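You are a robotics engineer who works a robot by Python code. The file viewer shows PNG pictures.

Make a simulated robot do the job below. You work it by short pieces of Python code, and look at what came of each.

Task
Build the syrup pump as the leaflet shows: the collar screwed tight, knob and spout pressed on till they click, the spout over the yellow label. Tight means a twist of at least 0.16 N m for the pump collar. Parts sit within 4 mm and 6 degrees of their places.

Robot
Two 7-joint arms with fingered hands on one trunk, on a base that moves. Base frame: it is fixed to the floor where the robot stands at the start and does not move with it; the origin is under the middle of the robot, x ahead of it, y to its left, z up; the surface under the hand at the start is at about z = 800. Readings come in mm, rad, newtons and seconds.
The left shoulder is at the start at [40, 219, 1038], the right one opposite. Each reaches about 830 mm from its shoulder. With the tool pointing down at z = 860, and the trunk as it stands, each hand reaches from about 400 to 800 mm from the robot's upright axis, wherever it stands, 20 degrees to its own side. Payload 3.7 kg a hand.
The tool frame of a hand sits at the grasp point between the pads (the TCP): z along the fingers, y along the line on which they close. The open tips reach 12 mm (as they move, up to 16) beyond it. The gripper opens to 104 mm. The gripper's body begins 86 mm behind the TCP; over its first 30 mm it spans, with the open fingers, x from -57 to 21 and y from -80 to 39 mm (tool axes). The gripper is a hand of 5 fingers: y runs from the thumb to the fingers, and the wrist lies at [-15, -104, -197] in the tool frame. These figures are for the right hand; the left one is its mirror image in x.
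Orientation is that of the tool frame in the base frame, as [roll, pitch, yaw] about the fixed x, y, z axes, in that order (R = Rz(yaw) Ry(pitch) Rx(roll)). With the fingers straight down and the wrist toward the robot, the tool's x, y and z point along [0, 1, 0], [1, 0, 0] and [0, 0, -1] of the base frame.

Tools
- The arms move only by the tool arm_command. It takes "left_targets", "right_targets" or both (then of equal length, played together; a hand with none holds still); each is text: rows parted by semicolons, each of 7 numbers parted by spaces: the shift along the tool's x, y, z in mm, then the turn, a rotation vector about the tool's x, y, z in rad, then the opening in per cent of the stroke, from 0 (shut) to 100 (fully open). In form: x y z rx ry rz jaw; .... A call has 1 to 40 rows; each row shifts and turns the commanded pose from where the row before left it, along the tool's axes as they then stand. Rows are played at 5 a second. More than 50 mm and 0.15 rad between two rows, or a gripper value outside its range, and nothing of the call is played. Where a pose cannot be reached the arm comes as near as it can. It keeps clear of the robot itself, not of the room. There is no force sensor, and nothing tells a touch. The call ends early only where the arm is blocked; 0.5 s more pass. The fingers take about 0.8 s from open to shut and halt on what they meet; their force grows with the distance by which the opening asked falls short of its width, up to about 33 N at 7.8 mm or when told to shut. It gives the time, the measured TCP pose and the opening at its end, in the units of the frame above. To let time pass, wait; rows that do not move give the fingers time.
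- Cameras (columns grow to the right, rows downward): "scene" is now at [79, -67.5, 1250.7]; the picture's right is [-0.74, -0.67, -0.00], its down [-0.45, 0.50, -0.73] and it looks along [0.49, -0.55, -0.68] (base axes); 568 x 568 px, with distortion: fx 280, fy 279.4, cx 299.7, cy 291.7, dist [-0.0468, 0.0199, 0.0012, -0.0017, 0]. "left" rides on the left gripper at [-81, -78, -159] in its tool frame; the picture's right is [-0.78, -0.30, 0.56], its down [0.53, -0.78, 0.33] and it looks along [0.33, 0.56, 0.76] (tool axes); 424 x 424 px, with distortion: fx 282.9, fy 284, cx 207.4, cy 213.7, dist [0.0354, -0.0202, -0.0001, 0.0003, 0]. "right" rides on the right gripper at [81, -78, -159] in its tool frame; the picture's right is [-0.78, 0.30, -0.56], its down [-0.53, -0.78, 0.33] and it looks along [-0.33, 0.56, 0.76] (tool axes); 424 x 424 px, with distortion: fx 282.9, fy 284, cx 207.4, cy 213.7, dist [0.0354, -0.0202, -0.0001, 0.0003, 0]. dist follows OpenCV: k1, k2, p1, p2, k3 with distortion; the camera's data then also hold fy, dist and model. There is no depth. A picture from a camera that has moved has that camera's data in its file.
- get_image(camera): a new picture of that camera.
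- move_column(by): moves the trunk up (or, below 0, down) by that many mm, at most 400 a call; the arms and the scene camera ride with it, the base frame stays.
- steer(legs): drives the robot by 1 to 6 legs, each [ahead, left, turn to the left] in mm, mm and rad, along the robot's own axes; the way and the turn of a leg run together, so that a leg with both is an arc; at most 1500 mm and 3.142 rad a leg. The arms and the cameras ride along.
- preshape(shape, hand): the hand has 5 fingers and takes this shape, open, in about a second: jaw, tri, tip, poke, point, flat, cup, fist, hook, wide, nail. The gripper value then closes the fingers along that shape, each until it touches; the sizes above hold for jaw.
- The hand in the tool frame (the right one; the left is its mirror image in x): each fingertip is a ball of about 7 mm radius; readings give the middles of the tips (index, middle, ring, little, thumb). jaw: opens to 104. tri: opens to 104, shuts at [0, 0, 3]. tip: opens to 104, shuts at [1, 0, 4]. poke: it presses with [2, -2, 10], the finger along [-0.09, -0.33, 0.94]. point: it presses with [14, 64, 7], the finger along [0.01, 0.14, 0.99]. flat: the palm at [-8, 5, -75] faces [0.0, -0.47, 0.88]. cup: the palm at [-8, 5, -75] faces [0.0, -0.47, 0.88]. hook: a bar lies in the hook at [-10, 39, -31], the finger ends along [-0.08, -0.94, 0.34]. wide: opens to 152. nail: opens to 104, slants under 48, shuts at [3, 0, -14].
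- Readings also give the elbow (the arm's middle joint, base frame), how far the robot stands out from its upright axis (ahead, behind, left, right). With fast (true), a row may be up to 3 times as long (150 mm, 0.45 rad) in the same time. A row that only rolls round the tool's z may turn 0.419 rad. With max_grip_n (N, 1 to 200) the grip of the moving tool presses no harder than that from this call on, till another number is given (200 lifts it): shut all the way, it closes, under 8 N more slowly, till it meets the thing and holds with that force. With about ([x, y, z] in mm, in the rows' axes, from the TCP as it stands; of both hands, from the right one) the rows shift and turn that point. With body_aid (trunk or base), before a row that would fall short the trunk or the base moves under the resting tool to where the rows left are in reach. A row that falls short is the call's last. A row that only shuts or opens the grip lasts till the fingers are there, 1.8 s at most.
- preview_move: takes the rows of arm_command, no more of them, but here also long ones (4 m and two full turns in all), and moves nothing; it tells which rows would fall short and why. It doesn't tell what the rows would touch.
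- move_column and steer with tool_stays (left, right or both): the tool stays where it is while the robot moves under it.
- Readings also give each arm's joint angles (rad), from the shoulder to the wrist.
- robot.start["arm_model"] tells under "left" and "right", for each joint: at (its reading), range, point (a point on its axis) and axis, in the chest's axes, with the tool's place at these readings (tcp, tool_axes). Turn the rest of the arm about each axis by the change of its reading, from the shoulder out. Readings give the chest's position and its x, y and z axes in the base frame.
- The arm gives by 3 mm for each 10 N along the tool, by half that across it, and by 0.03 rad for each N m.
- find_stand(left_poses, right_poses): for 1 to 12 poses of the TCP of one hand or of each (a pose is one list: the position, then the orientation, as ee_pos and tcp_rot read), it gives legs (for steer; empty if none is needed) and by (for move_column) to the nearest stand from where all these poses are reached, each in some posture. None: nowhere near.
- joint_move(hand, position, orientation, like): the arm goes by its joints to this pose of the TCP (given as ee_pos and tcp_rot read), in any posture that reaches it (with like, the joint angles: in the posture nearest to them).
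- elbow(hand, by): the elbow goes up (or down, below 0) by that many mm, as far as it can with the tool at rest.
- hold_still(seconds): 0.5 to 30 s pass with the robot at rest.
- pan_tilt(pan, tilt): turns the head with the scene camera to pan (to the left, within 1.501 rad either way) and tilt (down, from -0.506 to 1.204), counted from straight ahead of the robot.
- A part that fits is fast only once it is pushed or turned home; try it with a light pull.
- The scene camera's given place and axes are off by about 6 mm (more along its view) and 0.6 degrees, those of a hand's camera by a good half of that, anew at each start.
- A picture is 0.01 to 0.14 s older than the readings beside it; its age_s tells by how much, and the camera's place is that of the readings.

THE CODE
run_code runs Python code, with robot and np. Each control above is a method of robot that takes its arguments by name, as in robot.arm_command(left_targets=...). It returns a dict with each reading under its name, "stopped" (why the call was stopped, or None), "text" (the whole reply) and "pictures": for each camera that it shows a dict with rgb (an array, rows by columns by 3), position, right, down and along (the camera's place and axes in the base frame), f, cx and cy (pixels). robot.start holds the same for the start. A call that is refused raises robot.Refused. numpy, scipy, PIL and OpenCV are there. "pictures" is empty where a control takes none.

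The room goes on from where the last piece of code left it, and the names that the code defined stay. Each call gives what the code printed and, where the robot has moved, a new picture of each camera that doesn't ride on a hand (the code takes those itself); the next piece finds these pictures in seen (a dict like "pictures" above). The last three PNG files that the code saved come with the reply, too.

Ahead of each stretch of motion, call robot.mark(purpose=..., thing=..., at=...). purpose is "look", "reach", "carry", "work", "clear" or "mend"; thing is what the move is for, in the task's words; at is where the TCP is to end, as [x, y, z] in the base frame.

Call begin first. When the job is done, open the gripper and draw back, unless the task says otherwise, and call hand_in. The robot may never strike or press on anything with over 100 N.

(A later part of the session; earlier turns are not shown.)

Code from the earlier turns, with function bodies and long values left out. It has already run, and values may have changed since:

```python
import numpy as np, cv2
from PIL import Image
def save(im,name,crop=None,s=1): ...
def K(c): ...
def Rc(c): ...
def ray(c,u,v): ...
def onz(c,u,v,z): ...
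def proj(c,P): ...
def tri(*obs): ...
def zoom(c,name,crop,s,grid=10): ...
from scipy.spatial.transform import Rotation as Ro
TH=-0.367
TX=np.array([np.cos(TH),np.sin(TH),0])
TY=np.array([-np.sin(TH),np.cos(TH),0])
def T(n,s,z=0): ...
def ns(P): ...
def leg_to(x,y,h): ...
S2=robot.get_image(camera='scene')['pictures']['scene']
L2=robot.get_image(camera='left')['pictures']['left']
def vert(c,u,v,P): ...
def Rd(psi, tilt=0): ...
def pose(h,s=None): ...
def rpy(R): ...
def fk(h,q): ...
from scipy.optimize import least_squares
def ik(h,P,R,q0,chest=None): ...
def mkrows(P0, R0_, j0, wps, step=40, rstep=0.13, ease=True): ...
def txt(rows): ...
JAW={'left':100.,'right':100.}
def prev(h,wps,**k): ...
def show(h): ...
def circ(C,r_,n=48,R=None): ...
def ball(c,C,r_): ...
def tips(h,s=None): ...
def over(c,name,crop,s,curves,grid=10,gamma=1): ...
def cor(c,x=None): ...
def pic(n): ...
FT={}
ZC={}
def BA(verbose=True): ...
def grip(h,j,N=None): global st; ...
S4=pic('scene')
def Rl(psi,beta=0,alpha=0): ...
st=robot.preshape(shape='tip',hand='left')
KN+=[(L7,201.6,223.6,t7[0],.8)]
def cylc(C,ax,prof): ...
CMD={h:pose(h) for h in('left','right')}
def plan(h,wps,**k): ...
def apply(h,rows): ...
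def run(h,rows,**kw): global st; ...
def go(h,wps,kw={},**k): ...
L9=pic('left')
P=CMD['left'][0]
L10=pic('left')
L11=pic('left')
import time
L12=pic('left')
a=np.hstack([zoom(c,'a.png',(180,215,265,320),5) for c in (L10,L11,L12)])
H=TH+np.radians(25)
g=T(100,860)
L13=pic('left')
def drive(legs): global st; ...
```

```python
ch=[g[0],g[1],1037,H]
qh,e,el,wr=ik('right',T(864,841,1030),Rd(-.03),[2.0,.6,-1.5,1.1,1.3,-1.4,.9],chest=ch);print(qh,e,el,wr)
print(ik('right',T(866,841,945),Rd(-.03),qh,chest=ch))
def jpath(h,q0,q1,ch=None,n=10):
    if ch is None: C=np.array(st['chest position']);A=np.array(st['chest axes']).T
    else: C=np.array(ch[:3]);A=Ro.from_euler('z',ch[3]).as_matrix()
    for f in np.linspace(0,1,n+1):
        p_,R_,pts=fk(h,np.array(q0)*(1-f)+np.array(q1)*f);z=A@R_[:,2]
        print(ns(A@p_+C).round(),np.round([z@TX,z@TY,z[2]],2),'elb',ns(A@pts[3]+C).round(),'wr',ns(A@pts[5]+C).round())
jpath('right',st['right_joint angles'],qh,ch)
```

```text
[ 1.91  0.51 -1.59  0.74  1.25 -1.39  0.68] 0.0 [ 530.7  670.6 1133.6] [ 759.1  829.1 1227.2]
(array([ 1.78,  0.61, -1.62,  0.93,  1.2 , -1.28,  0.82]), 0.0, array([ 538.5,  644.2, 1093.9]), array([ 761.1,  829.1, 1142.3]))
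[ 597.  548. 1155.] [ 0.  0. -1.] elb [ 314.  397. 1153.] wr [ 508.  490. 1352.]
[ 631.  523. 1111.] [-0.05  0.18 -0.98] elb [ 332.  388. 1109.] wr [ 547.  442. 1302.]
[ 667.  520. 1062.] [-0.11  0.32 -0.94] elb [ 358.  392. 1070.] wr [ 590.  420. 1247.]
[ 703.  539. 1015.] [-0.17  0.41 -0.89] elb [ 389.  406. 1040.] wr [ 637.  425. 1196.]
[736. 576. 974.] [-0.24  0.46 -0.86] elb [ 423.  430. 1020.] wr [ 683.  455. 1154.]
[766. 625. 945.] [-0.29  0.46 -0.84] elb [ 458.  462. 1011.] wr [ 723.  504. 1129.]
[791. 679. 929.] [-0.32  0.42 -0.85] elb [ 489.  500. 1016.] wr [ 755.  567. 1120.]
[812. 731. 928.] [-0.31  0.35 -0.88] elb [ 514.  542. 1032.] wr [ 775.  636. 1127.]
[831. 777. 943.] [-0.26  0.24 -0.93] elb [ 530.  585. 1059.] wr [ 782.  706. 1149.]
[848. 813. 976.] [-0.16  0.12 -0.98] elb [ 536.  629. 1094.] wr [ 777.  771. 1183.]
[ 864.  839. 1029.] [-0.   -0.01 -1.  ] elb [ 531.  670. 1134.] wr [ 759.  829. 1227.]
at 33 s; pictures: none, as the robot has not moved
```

```python
def rel(x,y,z):
    C=np.array(st['chest position']);A=np.array(st['chest axes']).T;p_=C+A@np.array([x,y,0]);p_[2]=z;return p_
Pm=rel(480,-310,1130);Rm=Rd(-.2)
qm,e,el,wr=ik('right',Pm,Rm,[2.0,1.1,-1.2,1.6,1.4,-1.7,.7]);print(qm,e,el,wr)
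jpath('right',st['right_joint angles'],qm)
```

```text
[ 2.05  0.94 -1.25  1.62  1.39 -1.85  0.8 ] 0.0 [ 246.2  157.7 1139. ] [ 404.6  317.6 1327.2]
[ 350.  128. 1156.] [ 0. -0. -1.] elb [  29.  108. 1154.] wr [ 245.  112. 1353.]
[ 351.  113. 1126.] [-0.    0.11 -0.99] elb [  33.   97. 1121.] wr [ 246.   84. 1322.]
[ 362.  110. 1098.] [-0.01  0.2  -0.98] elb [  46.   89. 1091.] wr [ 258.   68. 1292.]
[ 379.  119. 1075.] [-0.03  0.27 -0.96] elb [  66.   85. 1067.] wr [ 279.   65. 1268.]
[ 402.  136. 1059.] [-0.05  0.32 -0.95] elb [  93.   85. 1050.] wr [ 306.   74. 1251.]
[ 427.  162. 1052.] [-0.07  0.33 -0.94] elb [ 124.   89. 1042.] wr [ 336.   95. 1245.]
[ 451.  191. 1053.] [-0.09  0.32 -0.94] elb [ 156.   96. 1044.] wr [ 364.  127. 1249.]
[ 472.  224. 1063.] [-0.1   0.28 -0.96] elb [ 187.  107. 1056.] wr [ 387.  167. 1262.]
[ 490.  256. 1079.] [-0.09  0.2  -0.97] elb [ 214.  121. 1076.] wr [ 402.  214. 1281.]
[ 502.  286. 1101.] [-0.06  0.11 -0.99] elb [ 234.  138. 1105.] wr [ 409.  266. 1303.]
[ 510.  313. 1128.] [-0.01 -0.   -1.  ] elb [ 247.  158. 1139.] wr [ 406.  319. 1326.]
at 33 s; pictures: none, as the robot has not moved
```

```python
robot.mark(purpose="reach",thing="jar",at=list(map(float,T(866,841,945))))
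st=robot.joint_move(hand='right',position=list(map(float,Pm)),orientation=rpy(Rm),like=list(map(float,qm)));show('right')
st=robot.preshape(shape='wide',hand='right');print(st['right_fingertips'],st['right_grip_width'])
drive([leg_to(g[0],g[1],H)])
st=robot.pan_tilt(pan=-0.35,tilt=0.68)
S6=pic('scene');R6=pic('right');L14=pic('left')
zoom(S6,'a.png',(150,60,450,360),4,20);zoom(R6,'b.png',(0,0,424,424),2.5,50);zoom(L14,'c.png',(180,215,265,320),4)
```

```text
Traceback (most recent call last):
  File "code24", line 3, in <module>
    st=robot.joint_move(hand='right',position=list(map(float,Pm)),orientation=rpy(Rm),like=list(map(float,qm)));show('right')
Refused: it found no way there; nothing moved
at 33 s; pictures: scene
```

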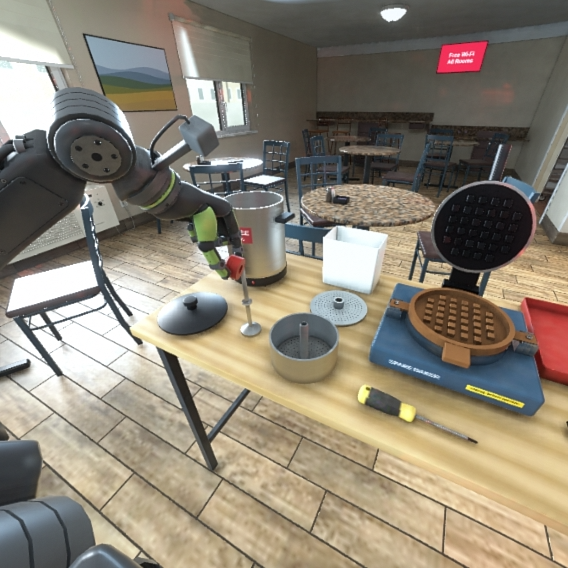

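```python
def sink(h,q0,q1):
    zs=[fk(h,np.array(q0)*(1-f)+np.array(q1)*f)[0][2] for f in np.linspace(0,1,21)];return round(min(zs[0],zs[-1])-min(zs),1),round(min(zs)+1037)
for z in (1080,1050,1020):
  for x,y in ((480,-310),(430,-380)):
    for q1 in (1.6,1.9):
        Pm=rel(x,y,z);qm,e,el,wr=ik('right',Pm,Rm,[q1,1.1,-1.1,1.6,1.4,-1.7,.7]);print(x,y,z,qm,e,el,sink('right',st['right_joint angles'],qm))
```

```text
480 -310 1080 [ 1.81  0.99 -1.07  1.76  1.29 -1.85  0.84] 0.0 [ 251.   147.2 1094.3] (np.float64(44.8), 1032)
480 -310 1080 [ 1.89  1.01 -1.17  1.76  1.34 -1.8   0.85] 0.0 [ 242.6  143.9 1105. ] (np.float64(45.2), 1035)
430 -380 1080 [ 1.79  1.22 -0.99  1.84  1.38 -1.85  0.7 ] 0.0 [ 189.2  110.2 1077.7] (np.float64(27.9), 1050)
430 -380 1080 [ 1.89  1.24 -1.12  1.84  1.41 -1.81  0.71] 0.0 [ 181.1  108.2 1086.2] (np.float64(28.3), 1048)
480 -310 1050 [ 1.74  1.04 -1.07  1.83  1.28 -1.8   0.87] 0.0 [ 243.1  139.1 1079.4] (np.float64(28.4), 1019)
480 -310 1050 [ 1.83  1.06 -1.19  1.83  1.32 -1.75  0.89] 0.0 [ 235.2  136.  1091.1] (np.float64(28.1), 1020)
430 -380 1050 [ 1.72  1.28 -1.    1.91  1.37 -1.77  0.73] 0.0 [ 174.4  103.3 1066.3] (np.float64(14.0), 1036)
430 -380 1050 [ 1.83  1.3  -1.14  1.91  1.4  -1.74  0.74] 0.0 [ 167.5  101.8 1074.7] (np.float64(13.7), 1033)
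480 -310 1020 [ 1.67  1.08 -1.08  1.89  1.25 -1.74  0.9 ] 0.0 [ 234.8  132.1 1066.1] (np.float64(16.0), 1002)
480 -310 1020 [ 1.77  1.1  -1.21  1.89  1.29 -1.69  0.92] 0.0 [ 227.5  129.2 1078.5] (np.float64(15.4), 1003)
430 -380 1020 [ 1.65  1.34 -1.03  1.97  1.36 -1.69  0.76] 0.0 [ 159.5   97.8 1057.6] (np.float64(3.1), 1014)
430 -380 1020 [ 1.78  1.35 -1.18  1.97  1.38 -1.65  0.76] 0.0 [ 154.    96.8 1065.5] (np.float64(4.0), 1014)
at 33 s; pictures: none, as the robot has not moved
```

```python
Pm=rel(480,-310,1050);qm=[1.83,1.06,-1.19,1.83,1.32,-1.75,.89]
st=robot.joint_move(hand='right',position=list(map(float,Pm)),orientation=rpy(Rm),like=qm);show('right')
st=robot.preshape(shape='wide',hand='right');print(st['right_fingertips'],st['right_grip_width'])
drive([leg_to(g[0],g[1],H)])
st=robot.pan_tilt(pan=-0.35,tilt=0.68)
S6=pic('scene');R6=pic('right');L14=pic('left')
zoom(S6,'a.png',(150,60,450,360),4,20);zoom(R6,'b.png',(0,0,424,424),2.5,50);zoom(L14,'c.png',(180,215,265,320),4)
```

```text
right ns [ 509.8  311.6 1049. ] psi -11.4 z [-0.003 -0.007] w 103.9 q [1.808, 1.047, -1.157, 1.836, 1.304, -1.77, 0.888] elb [ 239.8  135.9 1088.4] chest 1041.3 stop None
[[5.3, 82.1, -14.4], [-10.0, 81.9, -12.0], [-28.7, 82.2, -15.7], [-45.6, 73.3, -33.8], [0.2, -82.6, -15.3]] 150.5
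left ns [ 338.5 1304.3 1057.3] psi 35.8 z [ 0.151 -0.201] w 30.3 q [2.129, 1.351, -1.421, 2.077, 1.62, -1.55, 1.026] elb [ -17.5 1383.2 1090.3] chest 1040.6 stop None
right ns [ 669.6  782.  1050.1] psi 13.2 z [-0.002 -0.   ] w 151.9 q [1.806, 1.049, -1.155, 1.836, 1.306, -1.766, 0.89] elb [ 498.6  509.7 1088.8] chest 1040.6 stop None
robot [102.7 860.    0. ] 25.324734544782388 None [575.0, 408.0, 593.0, 558.0]
at 42 s; pictures: scene, a.png, b.png, c.png
```

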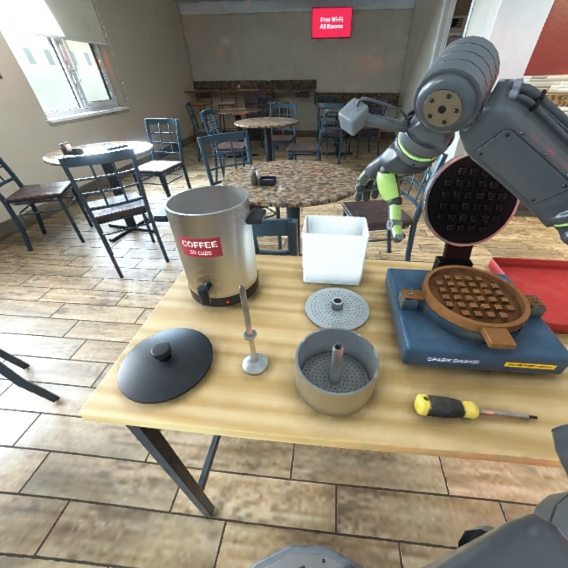

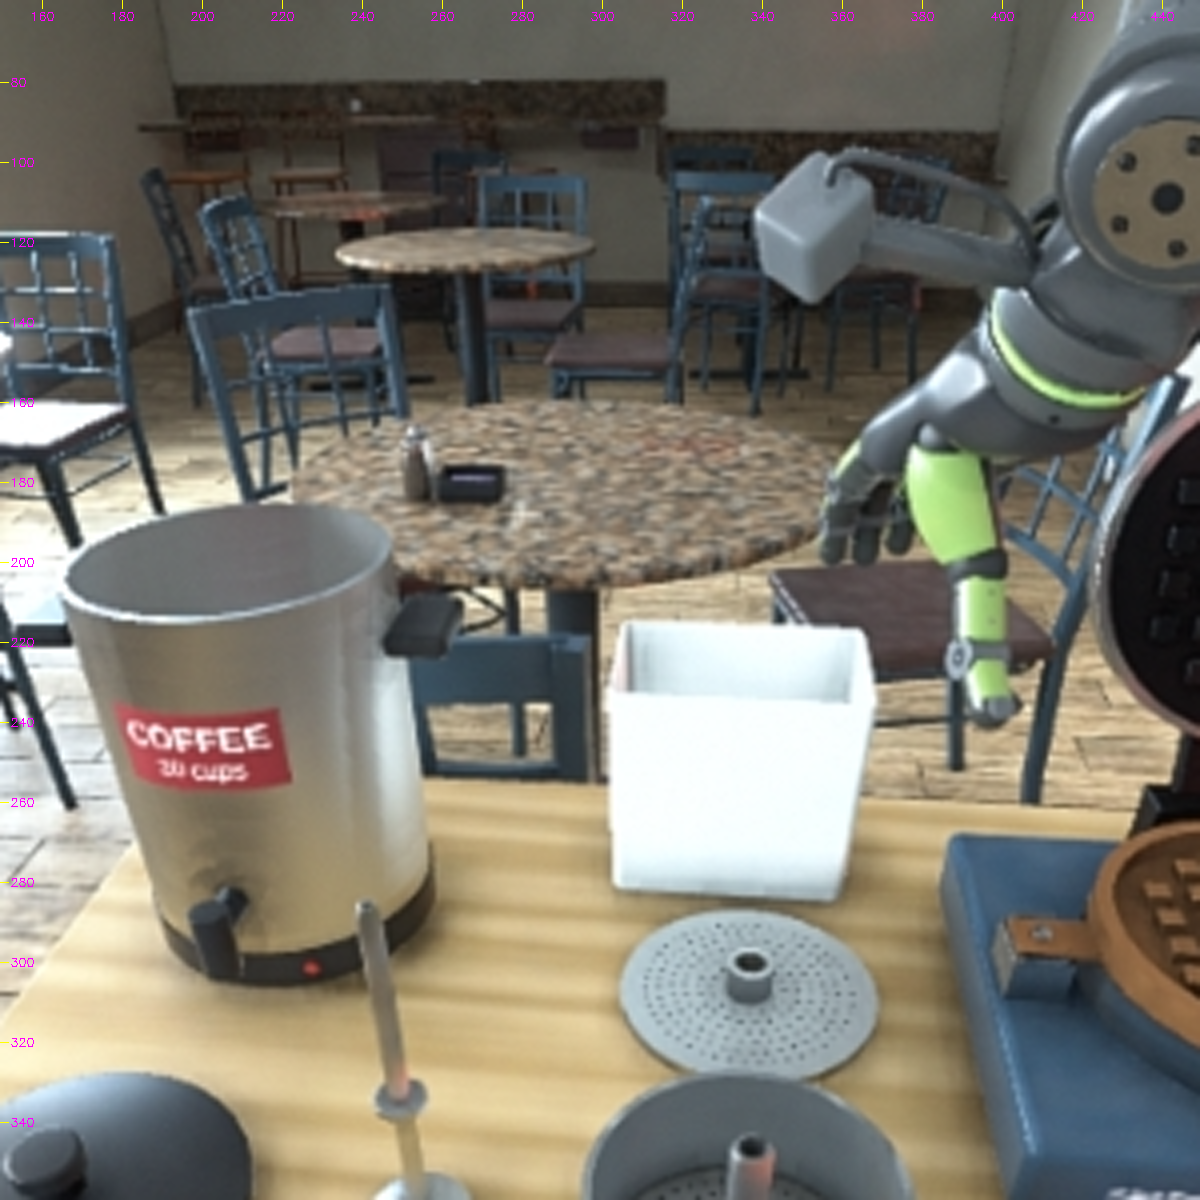

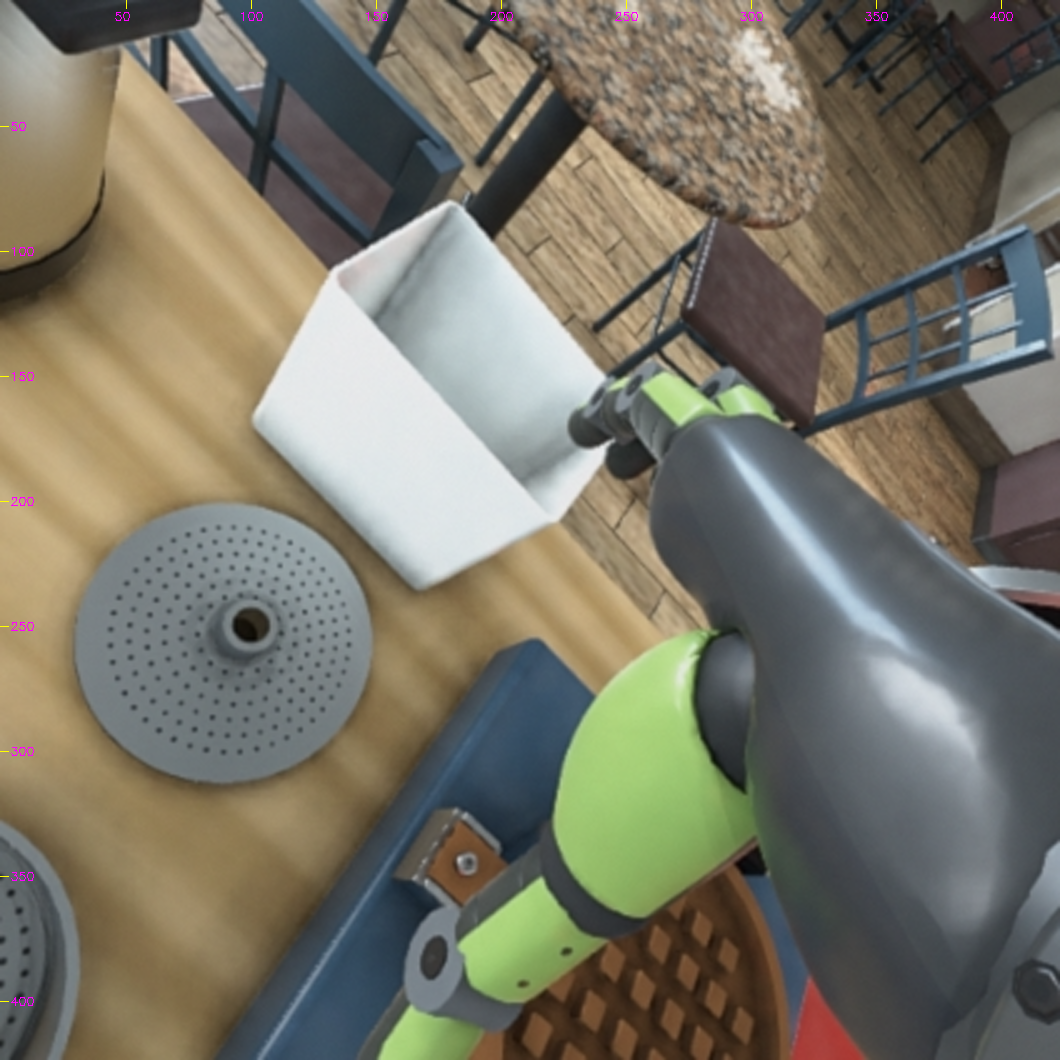

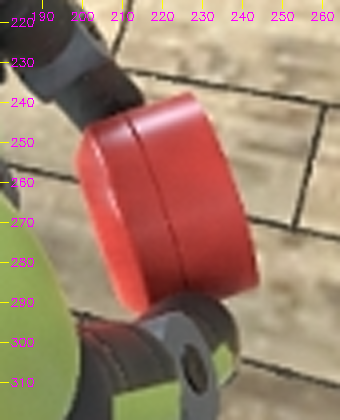

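```python
zoom(S6,'a.png',(290,205,380,315),10,10);zoom(R6,'b.png',(85,70,265,265),6,10)
```

```text
at 42 s; pictures: a.png, b.png
```

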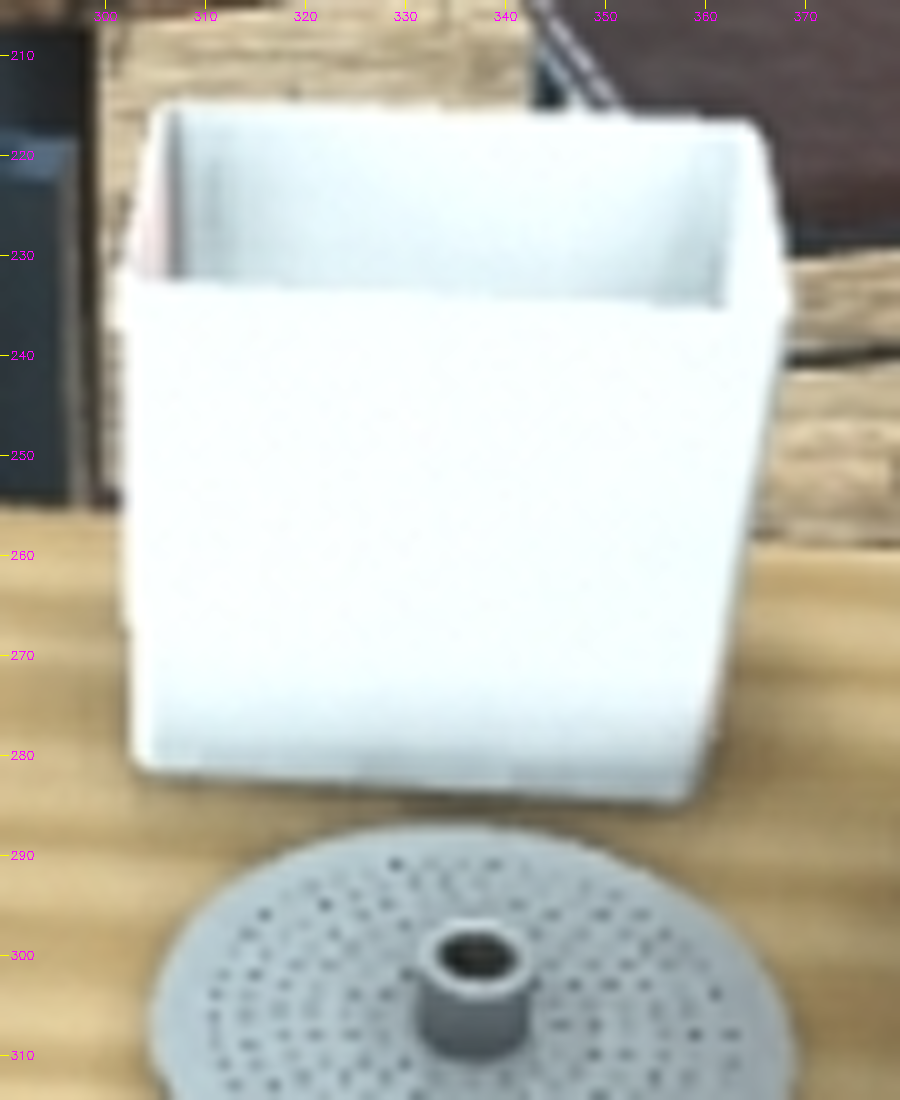

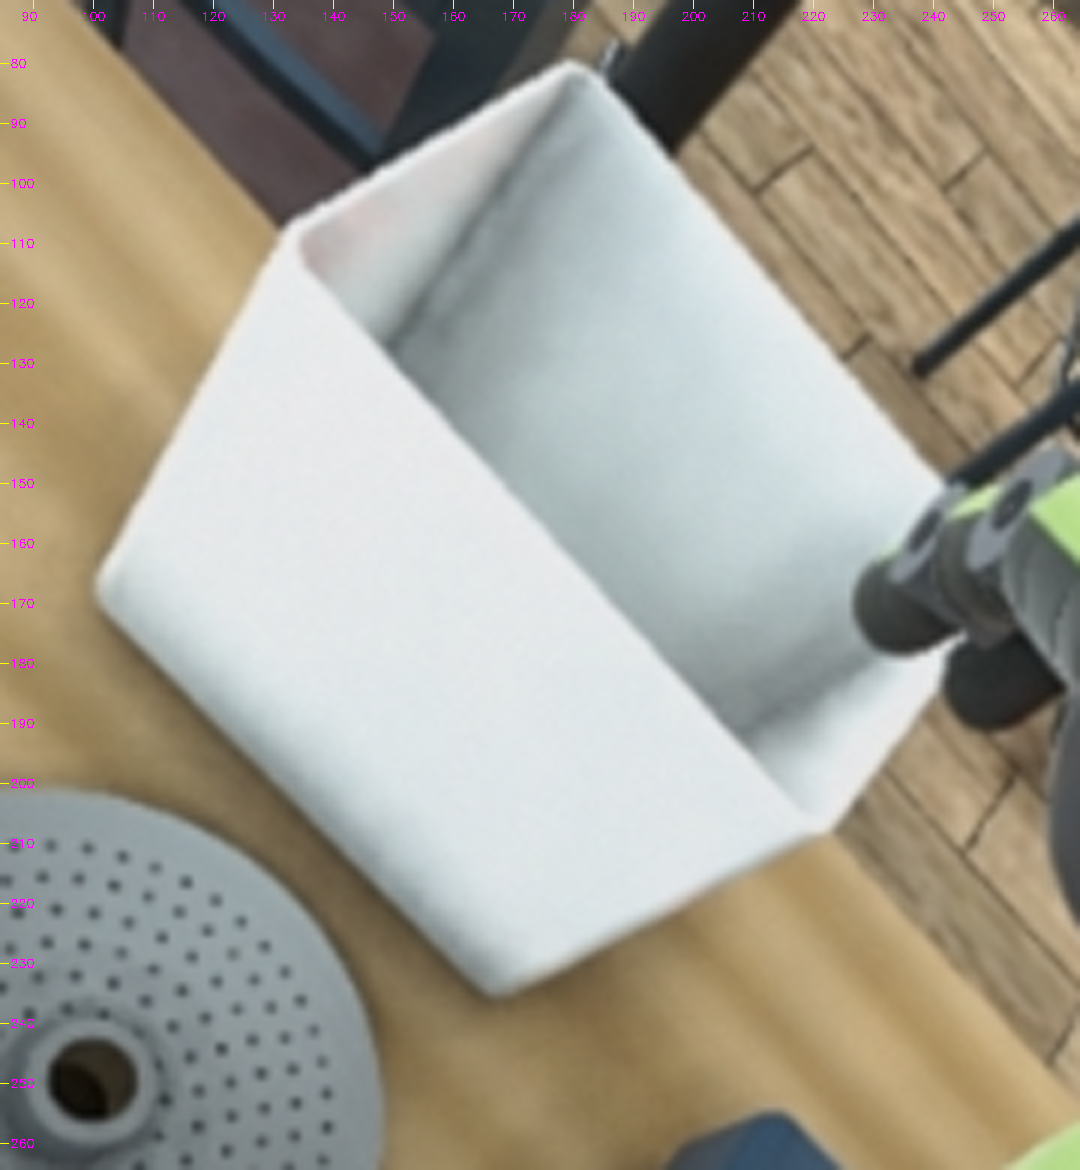

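```python
t6=tips('right');KN+=[(R6,235,170.3,t6[0],.9),(R6,250,183,t6[1],.9)]
FT['hub6']=[(S6,337.1,300,.4),(R6,99.8,249.4,.4)]
FT['scr6']=[(S6,410,292.8,.6),(R6,186.2,344.3,.6)]
FT['j6a']=[(S6,301.6,232.8,.7),(R6,131,107.7,.7)]
FT['j6b']=[(S6,305.3,214.6,.7),(R6,180.3,78.3,.7)]
FT['j6c']=[(S6,368.8,234.8,.7),(R6,222.8,208.8,.7)]
FT['j6d']=[(S6,302.8,281.7,.7),(R6,99.3,168.3,.7)];ZC['j6d']=800
FT['j6e']=[(S6,358.8,285,.7),(R6,167,236.8,.7)];ZC['j6e']=800
for n in('jar1','jar2','jar3','jarbl','wbl'): FT.pop(n)
PT=BA()
def rect(n,s,z,a,L,W):
    # long side L along direction at angle a from table normal
    u=np.cos(a)*TX+np.sin(a)*TY;v=-np.sin(a)*TX+np.cos(a)*TY;C=T(n,s,z)
    cs=[C+u*L/2*i+v*W/2*j for i,j in((1,1),(1,-1),(-1,-1),(-1,1),(1,1))]
    return np.vstack([np.linspace(cs[i],cs[i+1],12) for i in range(4)])
def dcurve(c,cv,u,v):
    q=proj(c,cv);A=q[:-1];B=q[1:];d=B-A;l2=(d**2).sum(1)+1e-9;t=np.clip(((np.array([u,v])-A)*d).sum(1)/l2,0,1)
    e=np.array([u,v])-(A+d*t[:,None]);i=np.argmin((e**2).sum(1));return np.hypot(*e[i])*np.sign(d[i,0]*e[i,1]-d[i,1]*e[i,0])
s6,r6=cor(S6),cor(R6)
def f(x):
    top=rect(x[0],x[1],x[2],x[3],x[4],x[5]);bot=rect(x[0],x[1],x[6],x[3],x[7],x[8])
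    o=[dcurve(s6,top,*p_) for p_ in[(315,214.8),(355,216.2),(303.5,223),(367.2,226)]]
    o+=[dcurve(r6,top,*p_) for p_ in[(140,101.8),(170,84.4),(190,87.5),(235,142),(230,199.5),(240,186)]]
    o+=list(proj(r6,top).tolist()[0:0])
    o+=[dcurve(s6,bot,*p_) for p_ in[(310,282),(350,284.4)]]+[dcurve(r6,bot,*p_) for p_ in[(110,179.5),(155,225)]]
    for n_,cv in(('j6a',top),('j6c',top),('j6d',bot),('j6e',bot)):
        cs=cv[::12];d=cs-PT[n_];o+=list(d[np.argmin(np.linalg.norm(d,axis=1))]*.4)
    return np.array(o)
s_=least_squares(f,[866,841,950,np.pi/2,157,109,800,150,100]);x=s_.x;print(x.round(2),np.degrees(x[3]),s_.fun.round(1))
JX=x
cv=[rect(x[0],x[1],x[2],x[3],x[4],x[5]),rect(x[0],x[1],x[6],x[3],x[7],x[8])]
over(r6,'b.png',(85,70,265,265),6,cv+[ball(r6,t,7) for t in t6[:2]])
```

```text
scene [ 1.6  1.  -2.2  2.1 -0.6 16.8]
left [-4.2 -0.7 -1.2 -2.8 -0.1  1.7]
right [ 3.1 -2.9  3.9  2.2  2.8 -1. ]
kn left [-0.5 -0.6]
kn left [-0.8 -0.6]
kn left [-0.9  0.8]
kn scene [-0.  -0.1]
kn scene [-0.3  0.3]
kn right [-0.1  0.7]
kn right [-0.3 -0.6]
kn right [-0.3  0.4]
kn left [1.2 0.6]
kn right [ 0.4 -0.1]
kn right [ 0.7 -0.1]
knob [638.  944.4 818.3] [[-0.0, -0.0], [0.0, 0.0]]
ball [ 628.3 -193.2  829.3] [[-0.1, -0.0], [-0.0, 0.1]]
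cyl [ 623.4 -280.5  984.1] [[0.2, 0.1], [0.0, -0.2]]
pl [ 508.9 -273.4  892.9] [[0.0, 0.0], [0.0, -0.0]]
h1 [ 608.8 -387.1  941.1] [[0.3, 0.1], [0.0, -0.2]]
h2 [ 447.7 -408.8  939.5] [[0.9, 0.1], [-0.0, -0.4]]
h3 [ 462.  -523.5  939. ] [[0.1, 0.0], [-0.0, -0.0]]
lfr [ 712.7 -429.1  804.5] [[-0.5, -0.1], [-0.0, 0.3]]
lfl [726.  -11.7 803.8] [[-0.3, -0.2], [-0.1, 0.3]]
rack [ 428.  -308.   821.3] [[0.0, 0.0], [-0.0, -0.0]]
scr [679.3 686.5 890.1] [[-0.3, -0.3], [0.4, 0.3], [0.0, -0.1]]
stemtop [542.3 998.  998.3] [[-0.2, 0.2], [0.0, -0.1]]
hub [723.3 834.6 824.4] [[0.1, -0.1], [0.0, 0.1]]
led [ 699.7 1094.2  826.8] [[0.1, -0.1], [-0.0, 0.1]]
hub6 [716.1 831.5 829.5] [[-0.2, -0.0], [0.1, 0.1]]
scr6 [678.8 684.3 888.5] [[-0.6, 0.2], [0.3, 0.2]]
j6a [821.  922.  948.7] [[-0.1, -0.1], [0.0, 0.1]]
j6b [924.6 918.9 950.2] [[0.1, 0.1], [-0.0, -0.1]]
j6c [810.6 762.5 953.6] [[0.3, -0.0], [-0.1, -0.1]]
j6d [821.4 918.7 800.1] [[0.4, 0.2], [-0.1, -0.2]]
j6e [816.  767.3 800.2] [[0.3, 0.2], [-0.1, -0.2]]
[869.26 839.89 951.07   1.53 160.58 107.08 800.27 151.42 101.89] 87.42504000350868 [ 0.3  0.  -0.1  0.4  0.3 -0.3 -0.3  0.2 -0.4 -0.   0.2  0.4 -0.5  0.1
 -0.5  0.4  0.9  0.5 -0.4 -1.  -0.  -0.4  0.1 -0.5 -0.1  0. ]
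at 42 s; pictures: b.png
```

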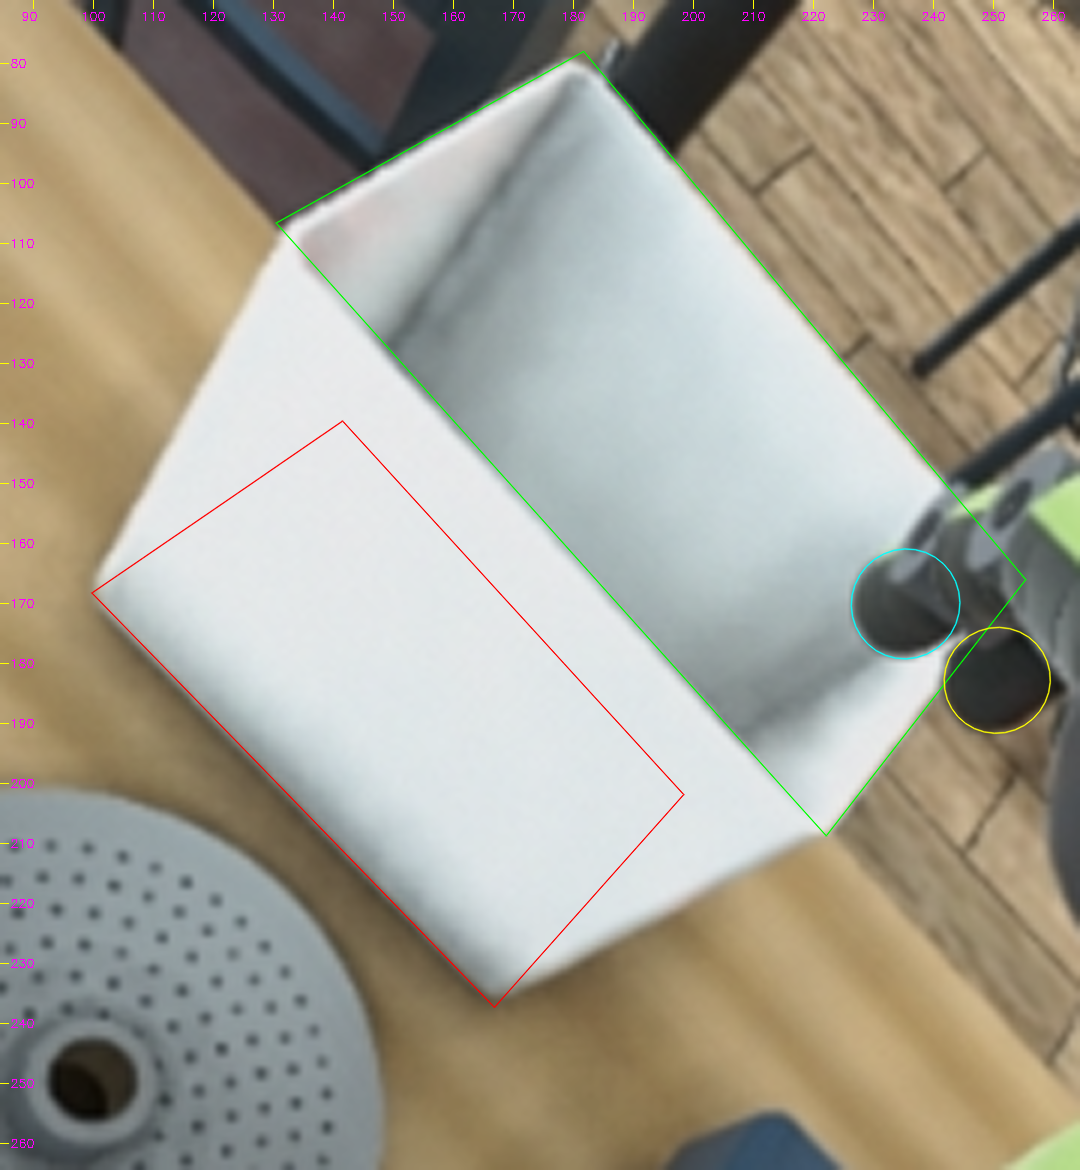

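```python
JAW['right']=100.
Rj=Rd(np.radians(-2.6));Pj=T(869,840,940)+Rj[:,0]*3
w=[(Pj+[0,0,65]-TX*8,Rj,90,40),(Pj,Rj,87,20)]
prev('right',w)
go('right',w);print(st['right_fingertips'],[ns(t) for t in tips('right')])
R7=pic('right');S7=pic('scene');r7=cor(R7)
over(r7,'a.png',(0,0,424,424),2.5,cv+[ball(r7,t,7) for t in tips('right')],50)
over(cor(S7),'b.png',(280,150,400,300),7,cv+[ball(cor(S7),t,7) for t in tips('right')])
```

```text
12 every row is in reach
right fingertips at the last pose, as now bent (base frame): [[1191.0, 447.0, 955.0], [1184.0, 432.0, 953.0], [1178.0, 416.0, 957.0], [1166.0, 402.0, 978.0], [1037.0, 508.0, 955.0]]
right ns [868.1 843.1 939.8] psi -2.6 z [ 0.001 -0.002] w 133.0 q [1.635, 0.592, -1.304, 0.946, 0.963, -1.396, 0.801] elb [ 547.2  646.8 1061.9] chest 1038.0 stop None
  err [-1.   0.1 -0.2] rot [-0.001 -0.002  0.   ] t 44.3
[[6.3, 73.7, -6.2], [-10.6, 73.8, -4.7], [-26.8, 74.1, -9.3], [-43.3, 69.0, -27.2], [-1.4, -74.5, -7.0]] [array([942. , 846.1, 946. ]), array([941.3, 829.2, 944.6]), array([940.9, 813. , 949.2]), array([935. , 796.8, 967.1]), array([793.6, 845.2, 946.8])]
at 44 s; pictures: scene, a.png, b.png
```

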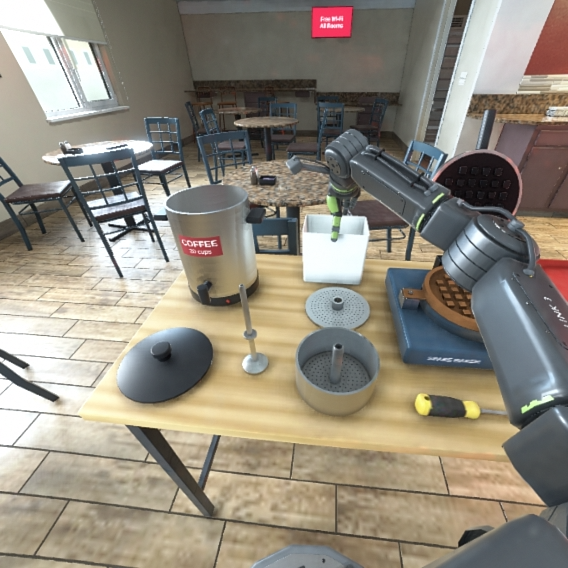

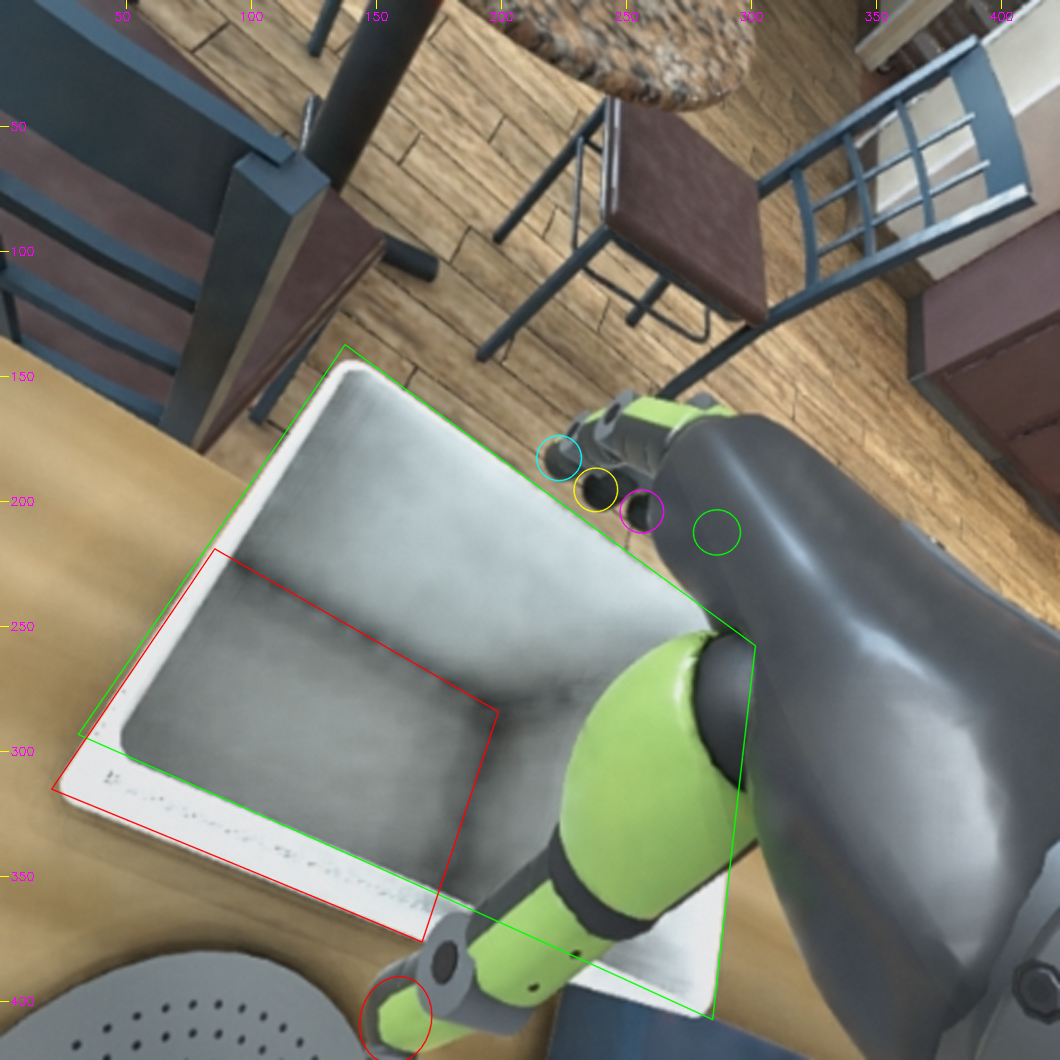

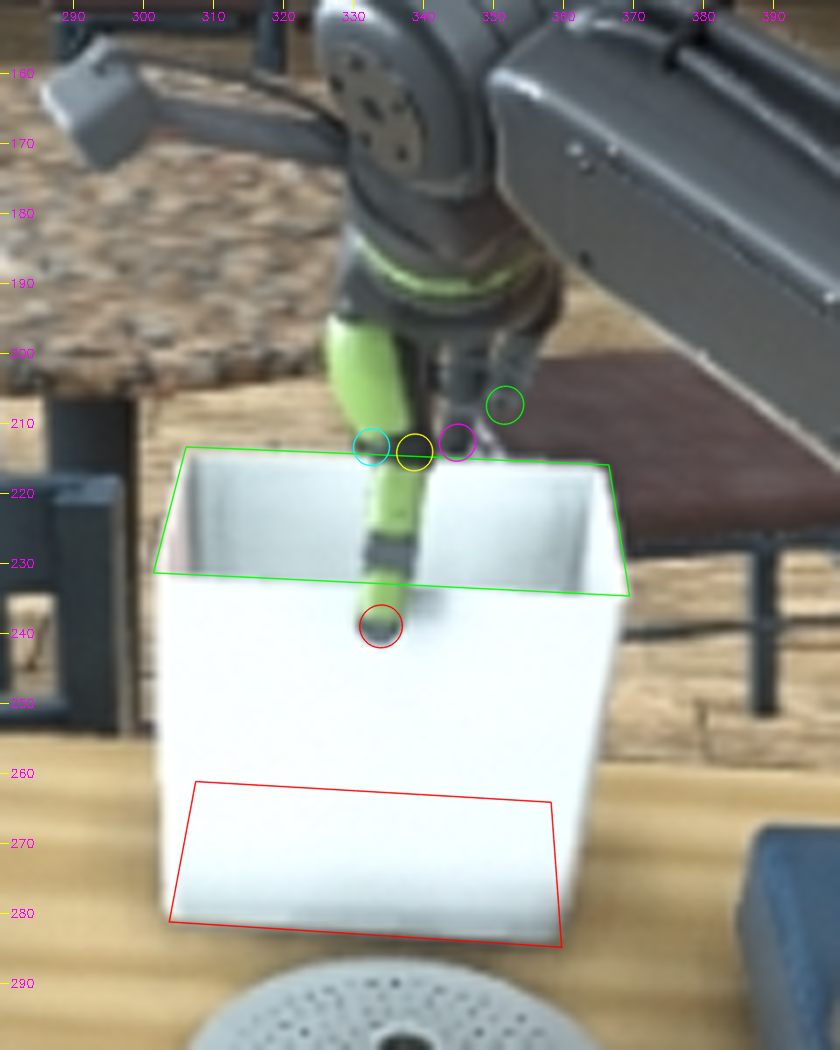

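```python
run('right',[[0,-2,4,0,0,0,82],[0,0,0,0,0,0,0]],max_grip_n=14)
print(st['right_fingertips']);R8=pic('right')
robot.mark(purpose="carry",thing="jar",at=list(map(float,T(531,-455,950))))
go('right',[(CMD['right'][0]+[0,0,20],None,0,8)])
print(st['right_fingertips']);R9=pic('right');S8=pic('scene')
zoom(R8,'a.png',(0,120,320,424),3,20);zoom(R9,'b.png',(0,120,320,424),3,20);zoom(S8,'c.png',(280,150,400,300),6)
```

```text
right ns [866.2 842.7 937. ] psi -2.6 z [ 0.002 -0.004] w 112.5 q [1.627, 0.597, -1.304, 0.963, 0.96, -1.396, 0.813] elb [ 546.8  644.7 1059.3] chest 1038.2 stop None
  err [-0.9 -0.4  1. ] rot [-0.003 -0.004  0.   ] t 46.0
[[5.6, 63.0, -1.5], [-11.1, 60.7, 2.4], [-27.5, 60.8, 0.4], [-41.5, 53.8, -17.2], [1.4, -60.9, 0.6]]
right ns [867.2 843.4 955.6] psi -2.6 z [ 0.001 -0.002] w 113.4 q [1.677, 0.585, -1.328, 0.932, 0.993, -1.412, 0.792] elb [ 545.7  651.4 1073.4] chest 1038.2 stop None
  err [ 0.1  0.3 -0.4] rot [-0.001 -0.002  0.   ] t 47.3
[[5.6, 63.0, -1.5], [-11.1, 60.7, 2.4], [-28.1, 62.4, -0.4], [-42.7, 55.6, -17.8], [-0.4, -60.0, -0.2]]
at 47 s; pictures: scene, a.png, b.png, c.png
```

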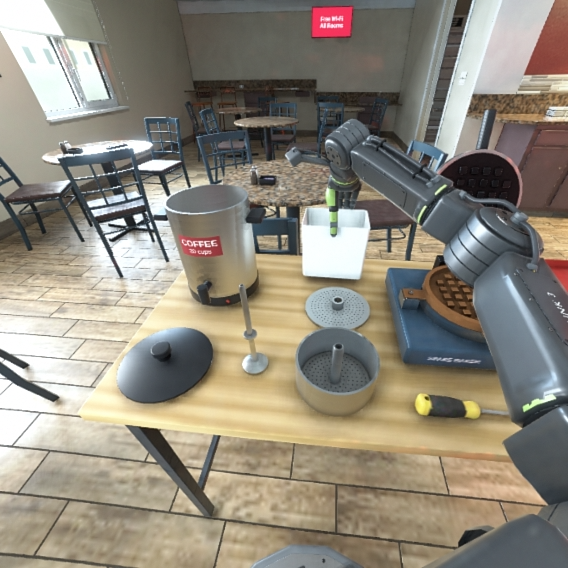

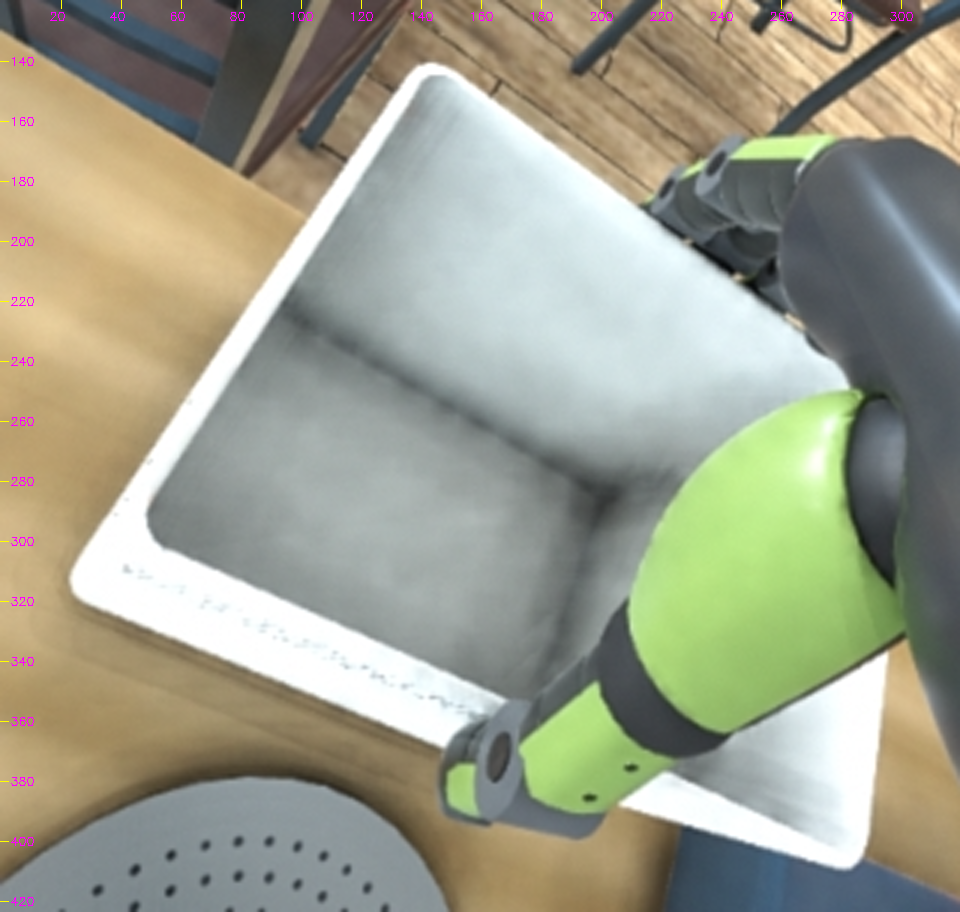

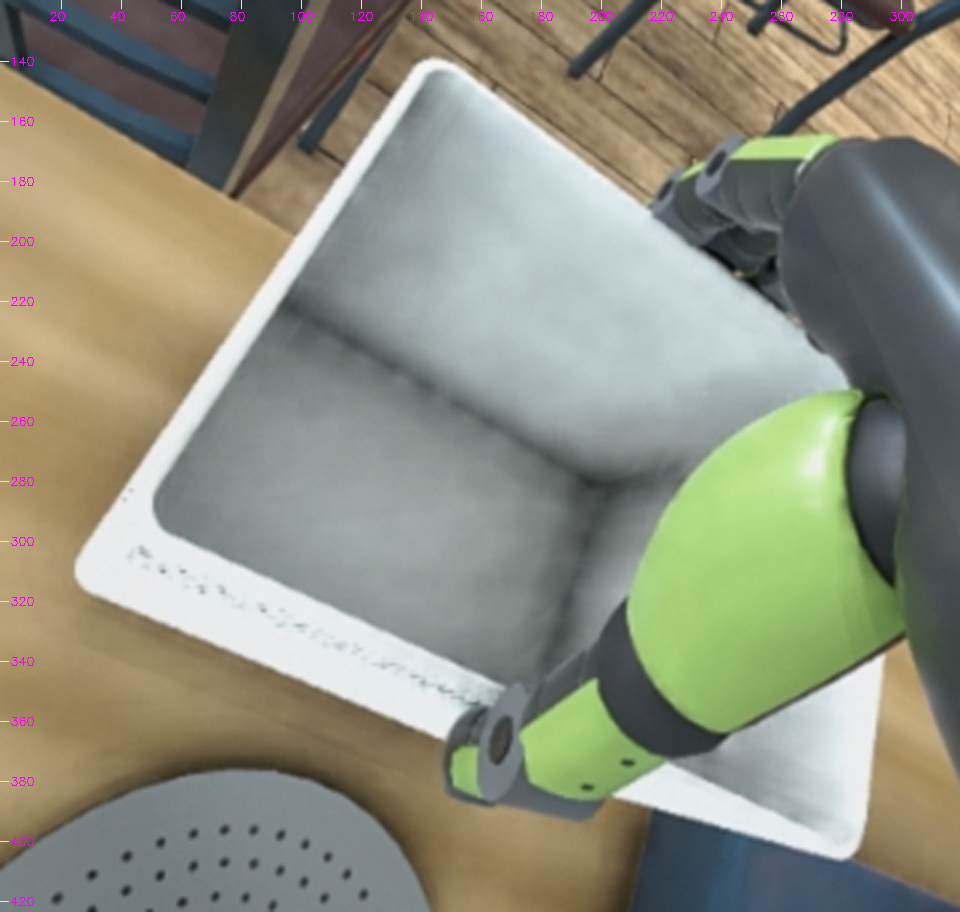

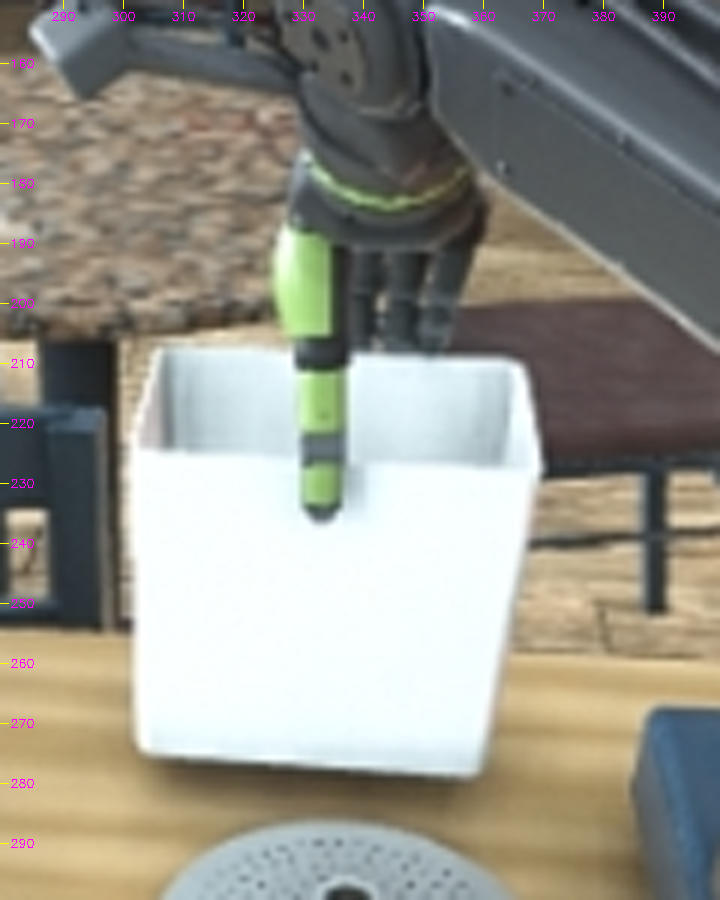

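```python
H2=TH+np.radians(8);g2=T(100,-310)
qn=[1.9,1.0,-1.4,1.7,1.2,-1.6,1.5]
for cz in (1120,):
  ch2=[g2[0],g2[1],cz,H2]
  for nm,P,ps in [('jar hi',T(535,-466,1120),97),('jar lo',T(535,-466,945),97),('lid',T(838,-526,830),0),('lid',T(838,-526,830),30),('lid hi',T(570,-461,1030),8),('cyl',T(623,-280,965),45),('cyl hi',T(623,-280,1150),45),('cyl hi',T(570,-461,1150),45),('ball',T(628,-193,832),45),('plunger',T(509,-273,880),60),('collar',T(442,-78,818),90),('spout',T(449,-267,880),90),('spout',T(449,-267,880),45)]+[('screw',T(570,-461,990),a) for a in(150,120,90,45,0,-45,-75)]:
    print(nm,ps,ik('right',P,Rd(np.radians(ps)),qn,chest=ch2))
```

```text
jar hi 97 (array([ 1.53,  0.9 , -0.82,  1.66,  2.07, -1.77, -0.59]), 0.0, array([ 408.9, -728.4, 1125.9]), array([ 562.6, -567.8, 1317.3]))
jar lo 97 (array([ 1.28,  1.11, -1.13,  1.86,  1.98, -1.33, -0.84]), 0.0, array([ 359.5, -771.5, 1084.7]), array([ 562.7, -567.8, 1142.3]))
lid 0 (array([ 1.39,  0.58, -1.54,  0.85,  1.18, -0.84,  0.56]), 0.0, array([ 460.4, -638.1, 1072.9]), array([ 733.5, -541. , 1027.3]))
lid 30 (array([ 1.3 ,  0.51, -1.19,  0.56,  1.51, -0.91, -0.47]), 0.1, array([ 464. , -617.9, 1053.1]), array([ 755. , -591.2, 1027.3]))
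lid hi 8 (array([ 1.81,  1.06, -1.46,  2.18,  1.27, -1.48,  1.12]), 0.0, array([ 371.8, -760.4, 1165.4]), array([ 468.6, -490.4, 1227.2]))
cyl 45 (array([ 1.61,  0.59, -1.49,  1.75,  1.28, -1.11,  0.58]), 0.0, array([ 463.3, -640.1, 1133.4]), array([ 559.7, -364.5, 1162.3]))
cyl hi 45 (array([ 1.86,  0.47, -1.24,  1.48,  1.54, -1.45,  0.42]), 0.0, array([ 462.1, -605.1, 1210.6]), array([ 559.7, -364.5, 1347.3]))
cyl hi 45 (array([ 1.84,  1.  , -1.14,  1.82,  1.74, -1.54,  0.26]), 0.0, array([ 380.4, -750. , 1179. ]), array([ 506.7, -545.5, 1347.3]))
ball 45 (array([ 1.44,  0.31, -1.68,  1.51,  1.02, -0.89,  0.75]), 0.0, array([ 482.4, -554.9, 1077.8]), array([ 564.7, -277.5, 1029.3]))
plunger 60 (array([ 1.51,  0.67, -1.66,  2.1 ,  1.08, -0.95,  0.67]), 0.0, array([ 452.7, -662.6, 1104.6]), array([ 469.8, -371. , 1077.3]))
collar 90 (array([ 1.35,  0.05, -1.66,  1.59,  1.24, -0.83,  0.18]), 0.0, array([ 475.5, -473.4, 1048.5]), array([ 457. , -182.5, 1015.3]))
spout 90 (array([ 1.4 ,  0.67, -1.53,  2.13,  1.41, -0.93,  0.02]), 0.0, array([ 448.9, -664.5, 1077.5]), array([ 464. , -371.4, 1077.3]))
spout 45 (array([ 1.52,  0.57, -1.7 ,  2.33,  0.82, -1.24,  1.26]), 0.0, array([ 466.1, -632.5, 1104.1]), array([ 385.8, -351.5, 1077.2]))
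screw 150 (array([ 1.9 ,  0.45, -2.56,  0.75,  2.85, -2.  ,  2.99]), 190.4, array([ 464.5, -606.6, 1200.8]), array([ 748.8, -573.1, 1136.5]))
screw 120 (array([ 1.29,  0.82, -0.92,  1.51,  1.99, -1.79, -1.16]), 0.0, array([ 421. , -707.2, 1071.1]), array([ 635.2, -543.9, 1187.3]))
screw 90 (array([ 1.35,  1.03, -1.06,  1.74,  1.94, -1.42, -0.71]), 0.0, array([ 381.7, -754.3, 1092.1]), array([ 585. , -565.4, 1187.3]))
screw 45 (array([ 1.64,  1.19, -1.41,  2.08,  1.53, -1.12,  0.28]), 0.0, array([ 344.8, -784.2, 1133.7]), array([ 506.7, -545.5, 1187.3]))
screw 0 (array([ 1.75,  1.04, -1.53,  2.23,  1.14, -1.51,  1.33]), 0.0, array([ 380.1, -754.9, 1155.2]), array([ 465.5, -476.1, 1187.2]))
screw -45 (array([ 1.78,  0.75, -1.58,  2.08,  1.23, -1.99,  2.12]), 0.0, array([ 435. , -686.4, 1172. ]), array([ 485.4, -397.8, 1187.2]))
screw -75 (array([ 1.97,  0.59, -1.85,  1.86,  1.56, -2.  ,  2.6 ]), 0.0, array([ 444.2, -642.9, 1222.5]), array([ 528.3, -364. , 1187.3]))
at 47 s; pictures: none, as the robot has not moved
```

```python
def col(by):
    global st
    st=robot.move_column(by=by)
    for h in CMD: CMD[h]=pose(h)
    print('chest',st['chest position'],st['stopped'])
col(80)
hd=st['robot x, y, heading'][2]-TH
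Pc=rel(390,-215,1140)
w=[(T(740,835,1125),Rd(np.radians(35)),0,35),(Pc,Rd(hd+np.radians(89.5)),0,35)]
prev('right',w)
go('right',w)
R10=pic('right');L15=pic('left')
zoom(R10,'a.png',(0,120,320,424),3,20);zoom(L15,'b.png',(180,215,265,320),4)
```

```text
chest [405.9, 765.1, 1122.2] None
19 every row is in reach
right fingertips at the last pose, as now bent (base frame): [[798.0, 639.0, 1143.0], [815.0, 639.0, 1138.0], [832.0, 640.0, 1142.0], [848.0, 635.0, 1160.0], [814.0, 518.0, 1141.0]]
right ns [ 548.4  827.8 1141. ] psi 115.2 z [-0.     0.003] w 112.9 q [1.634, 0.939, -0.892, 1.679, 2.157, -1.768, -0.56] elb [ 514.5  538.9 1142.3] chest 1117.4 stop None
  err [-0.3 -2.4  1. ] rot [-0.003 -0.001 -0.006] t 53.0
at 53 s; pictures: scene, a.png, b.png
```

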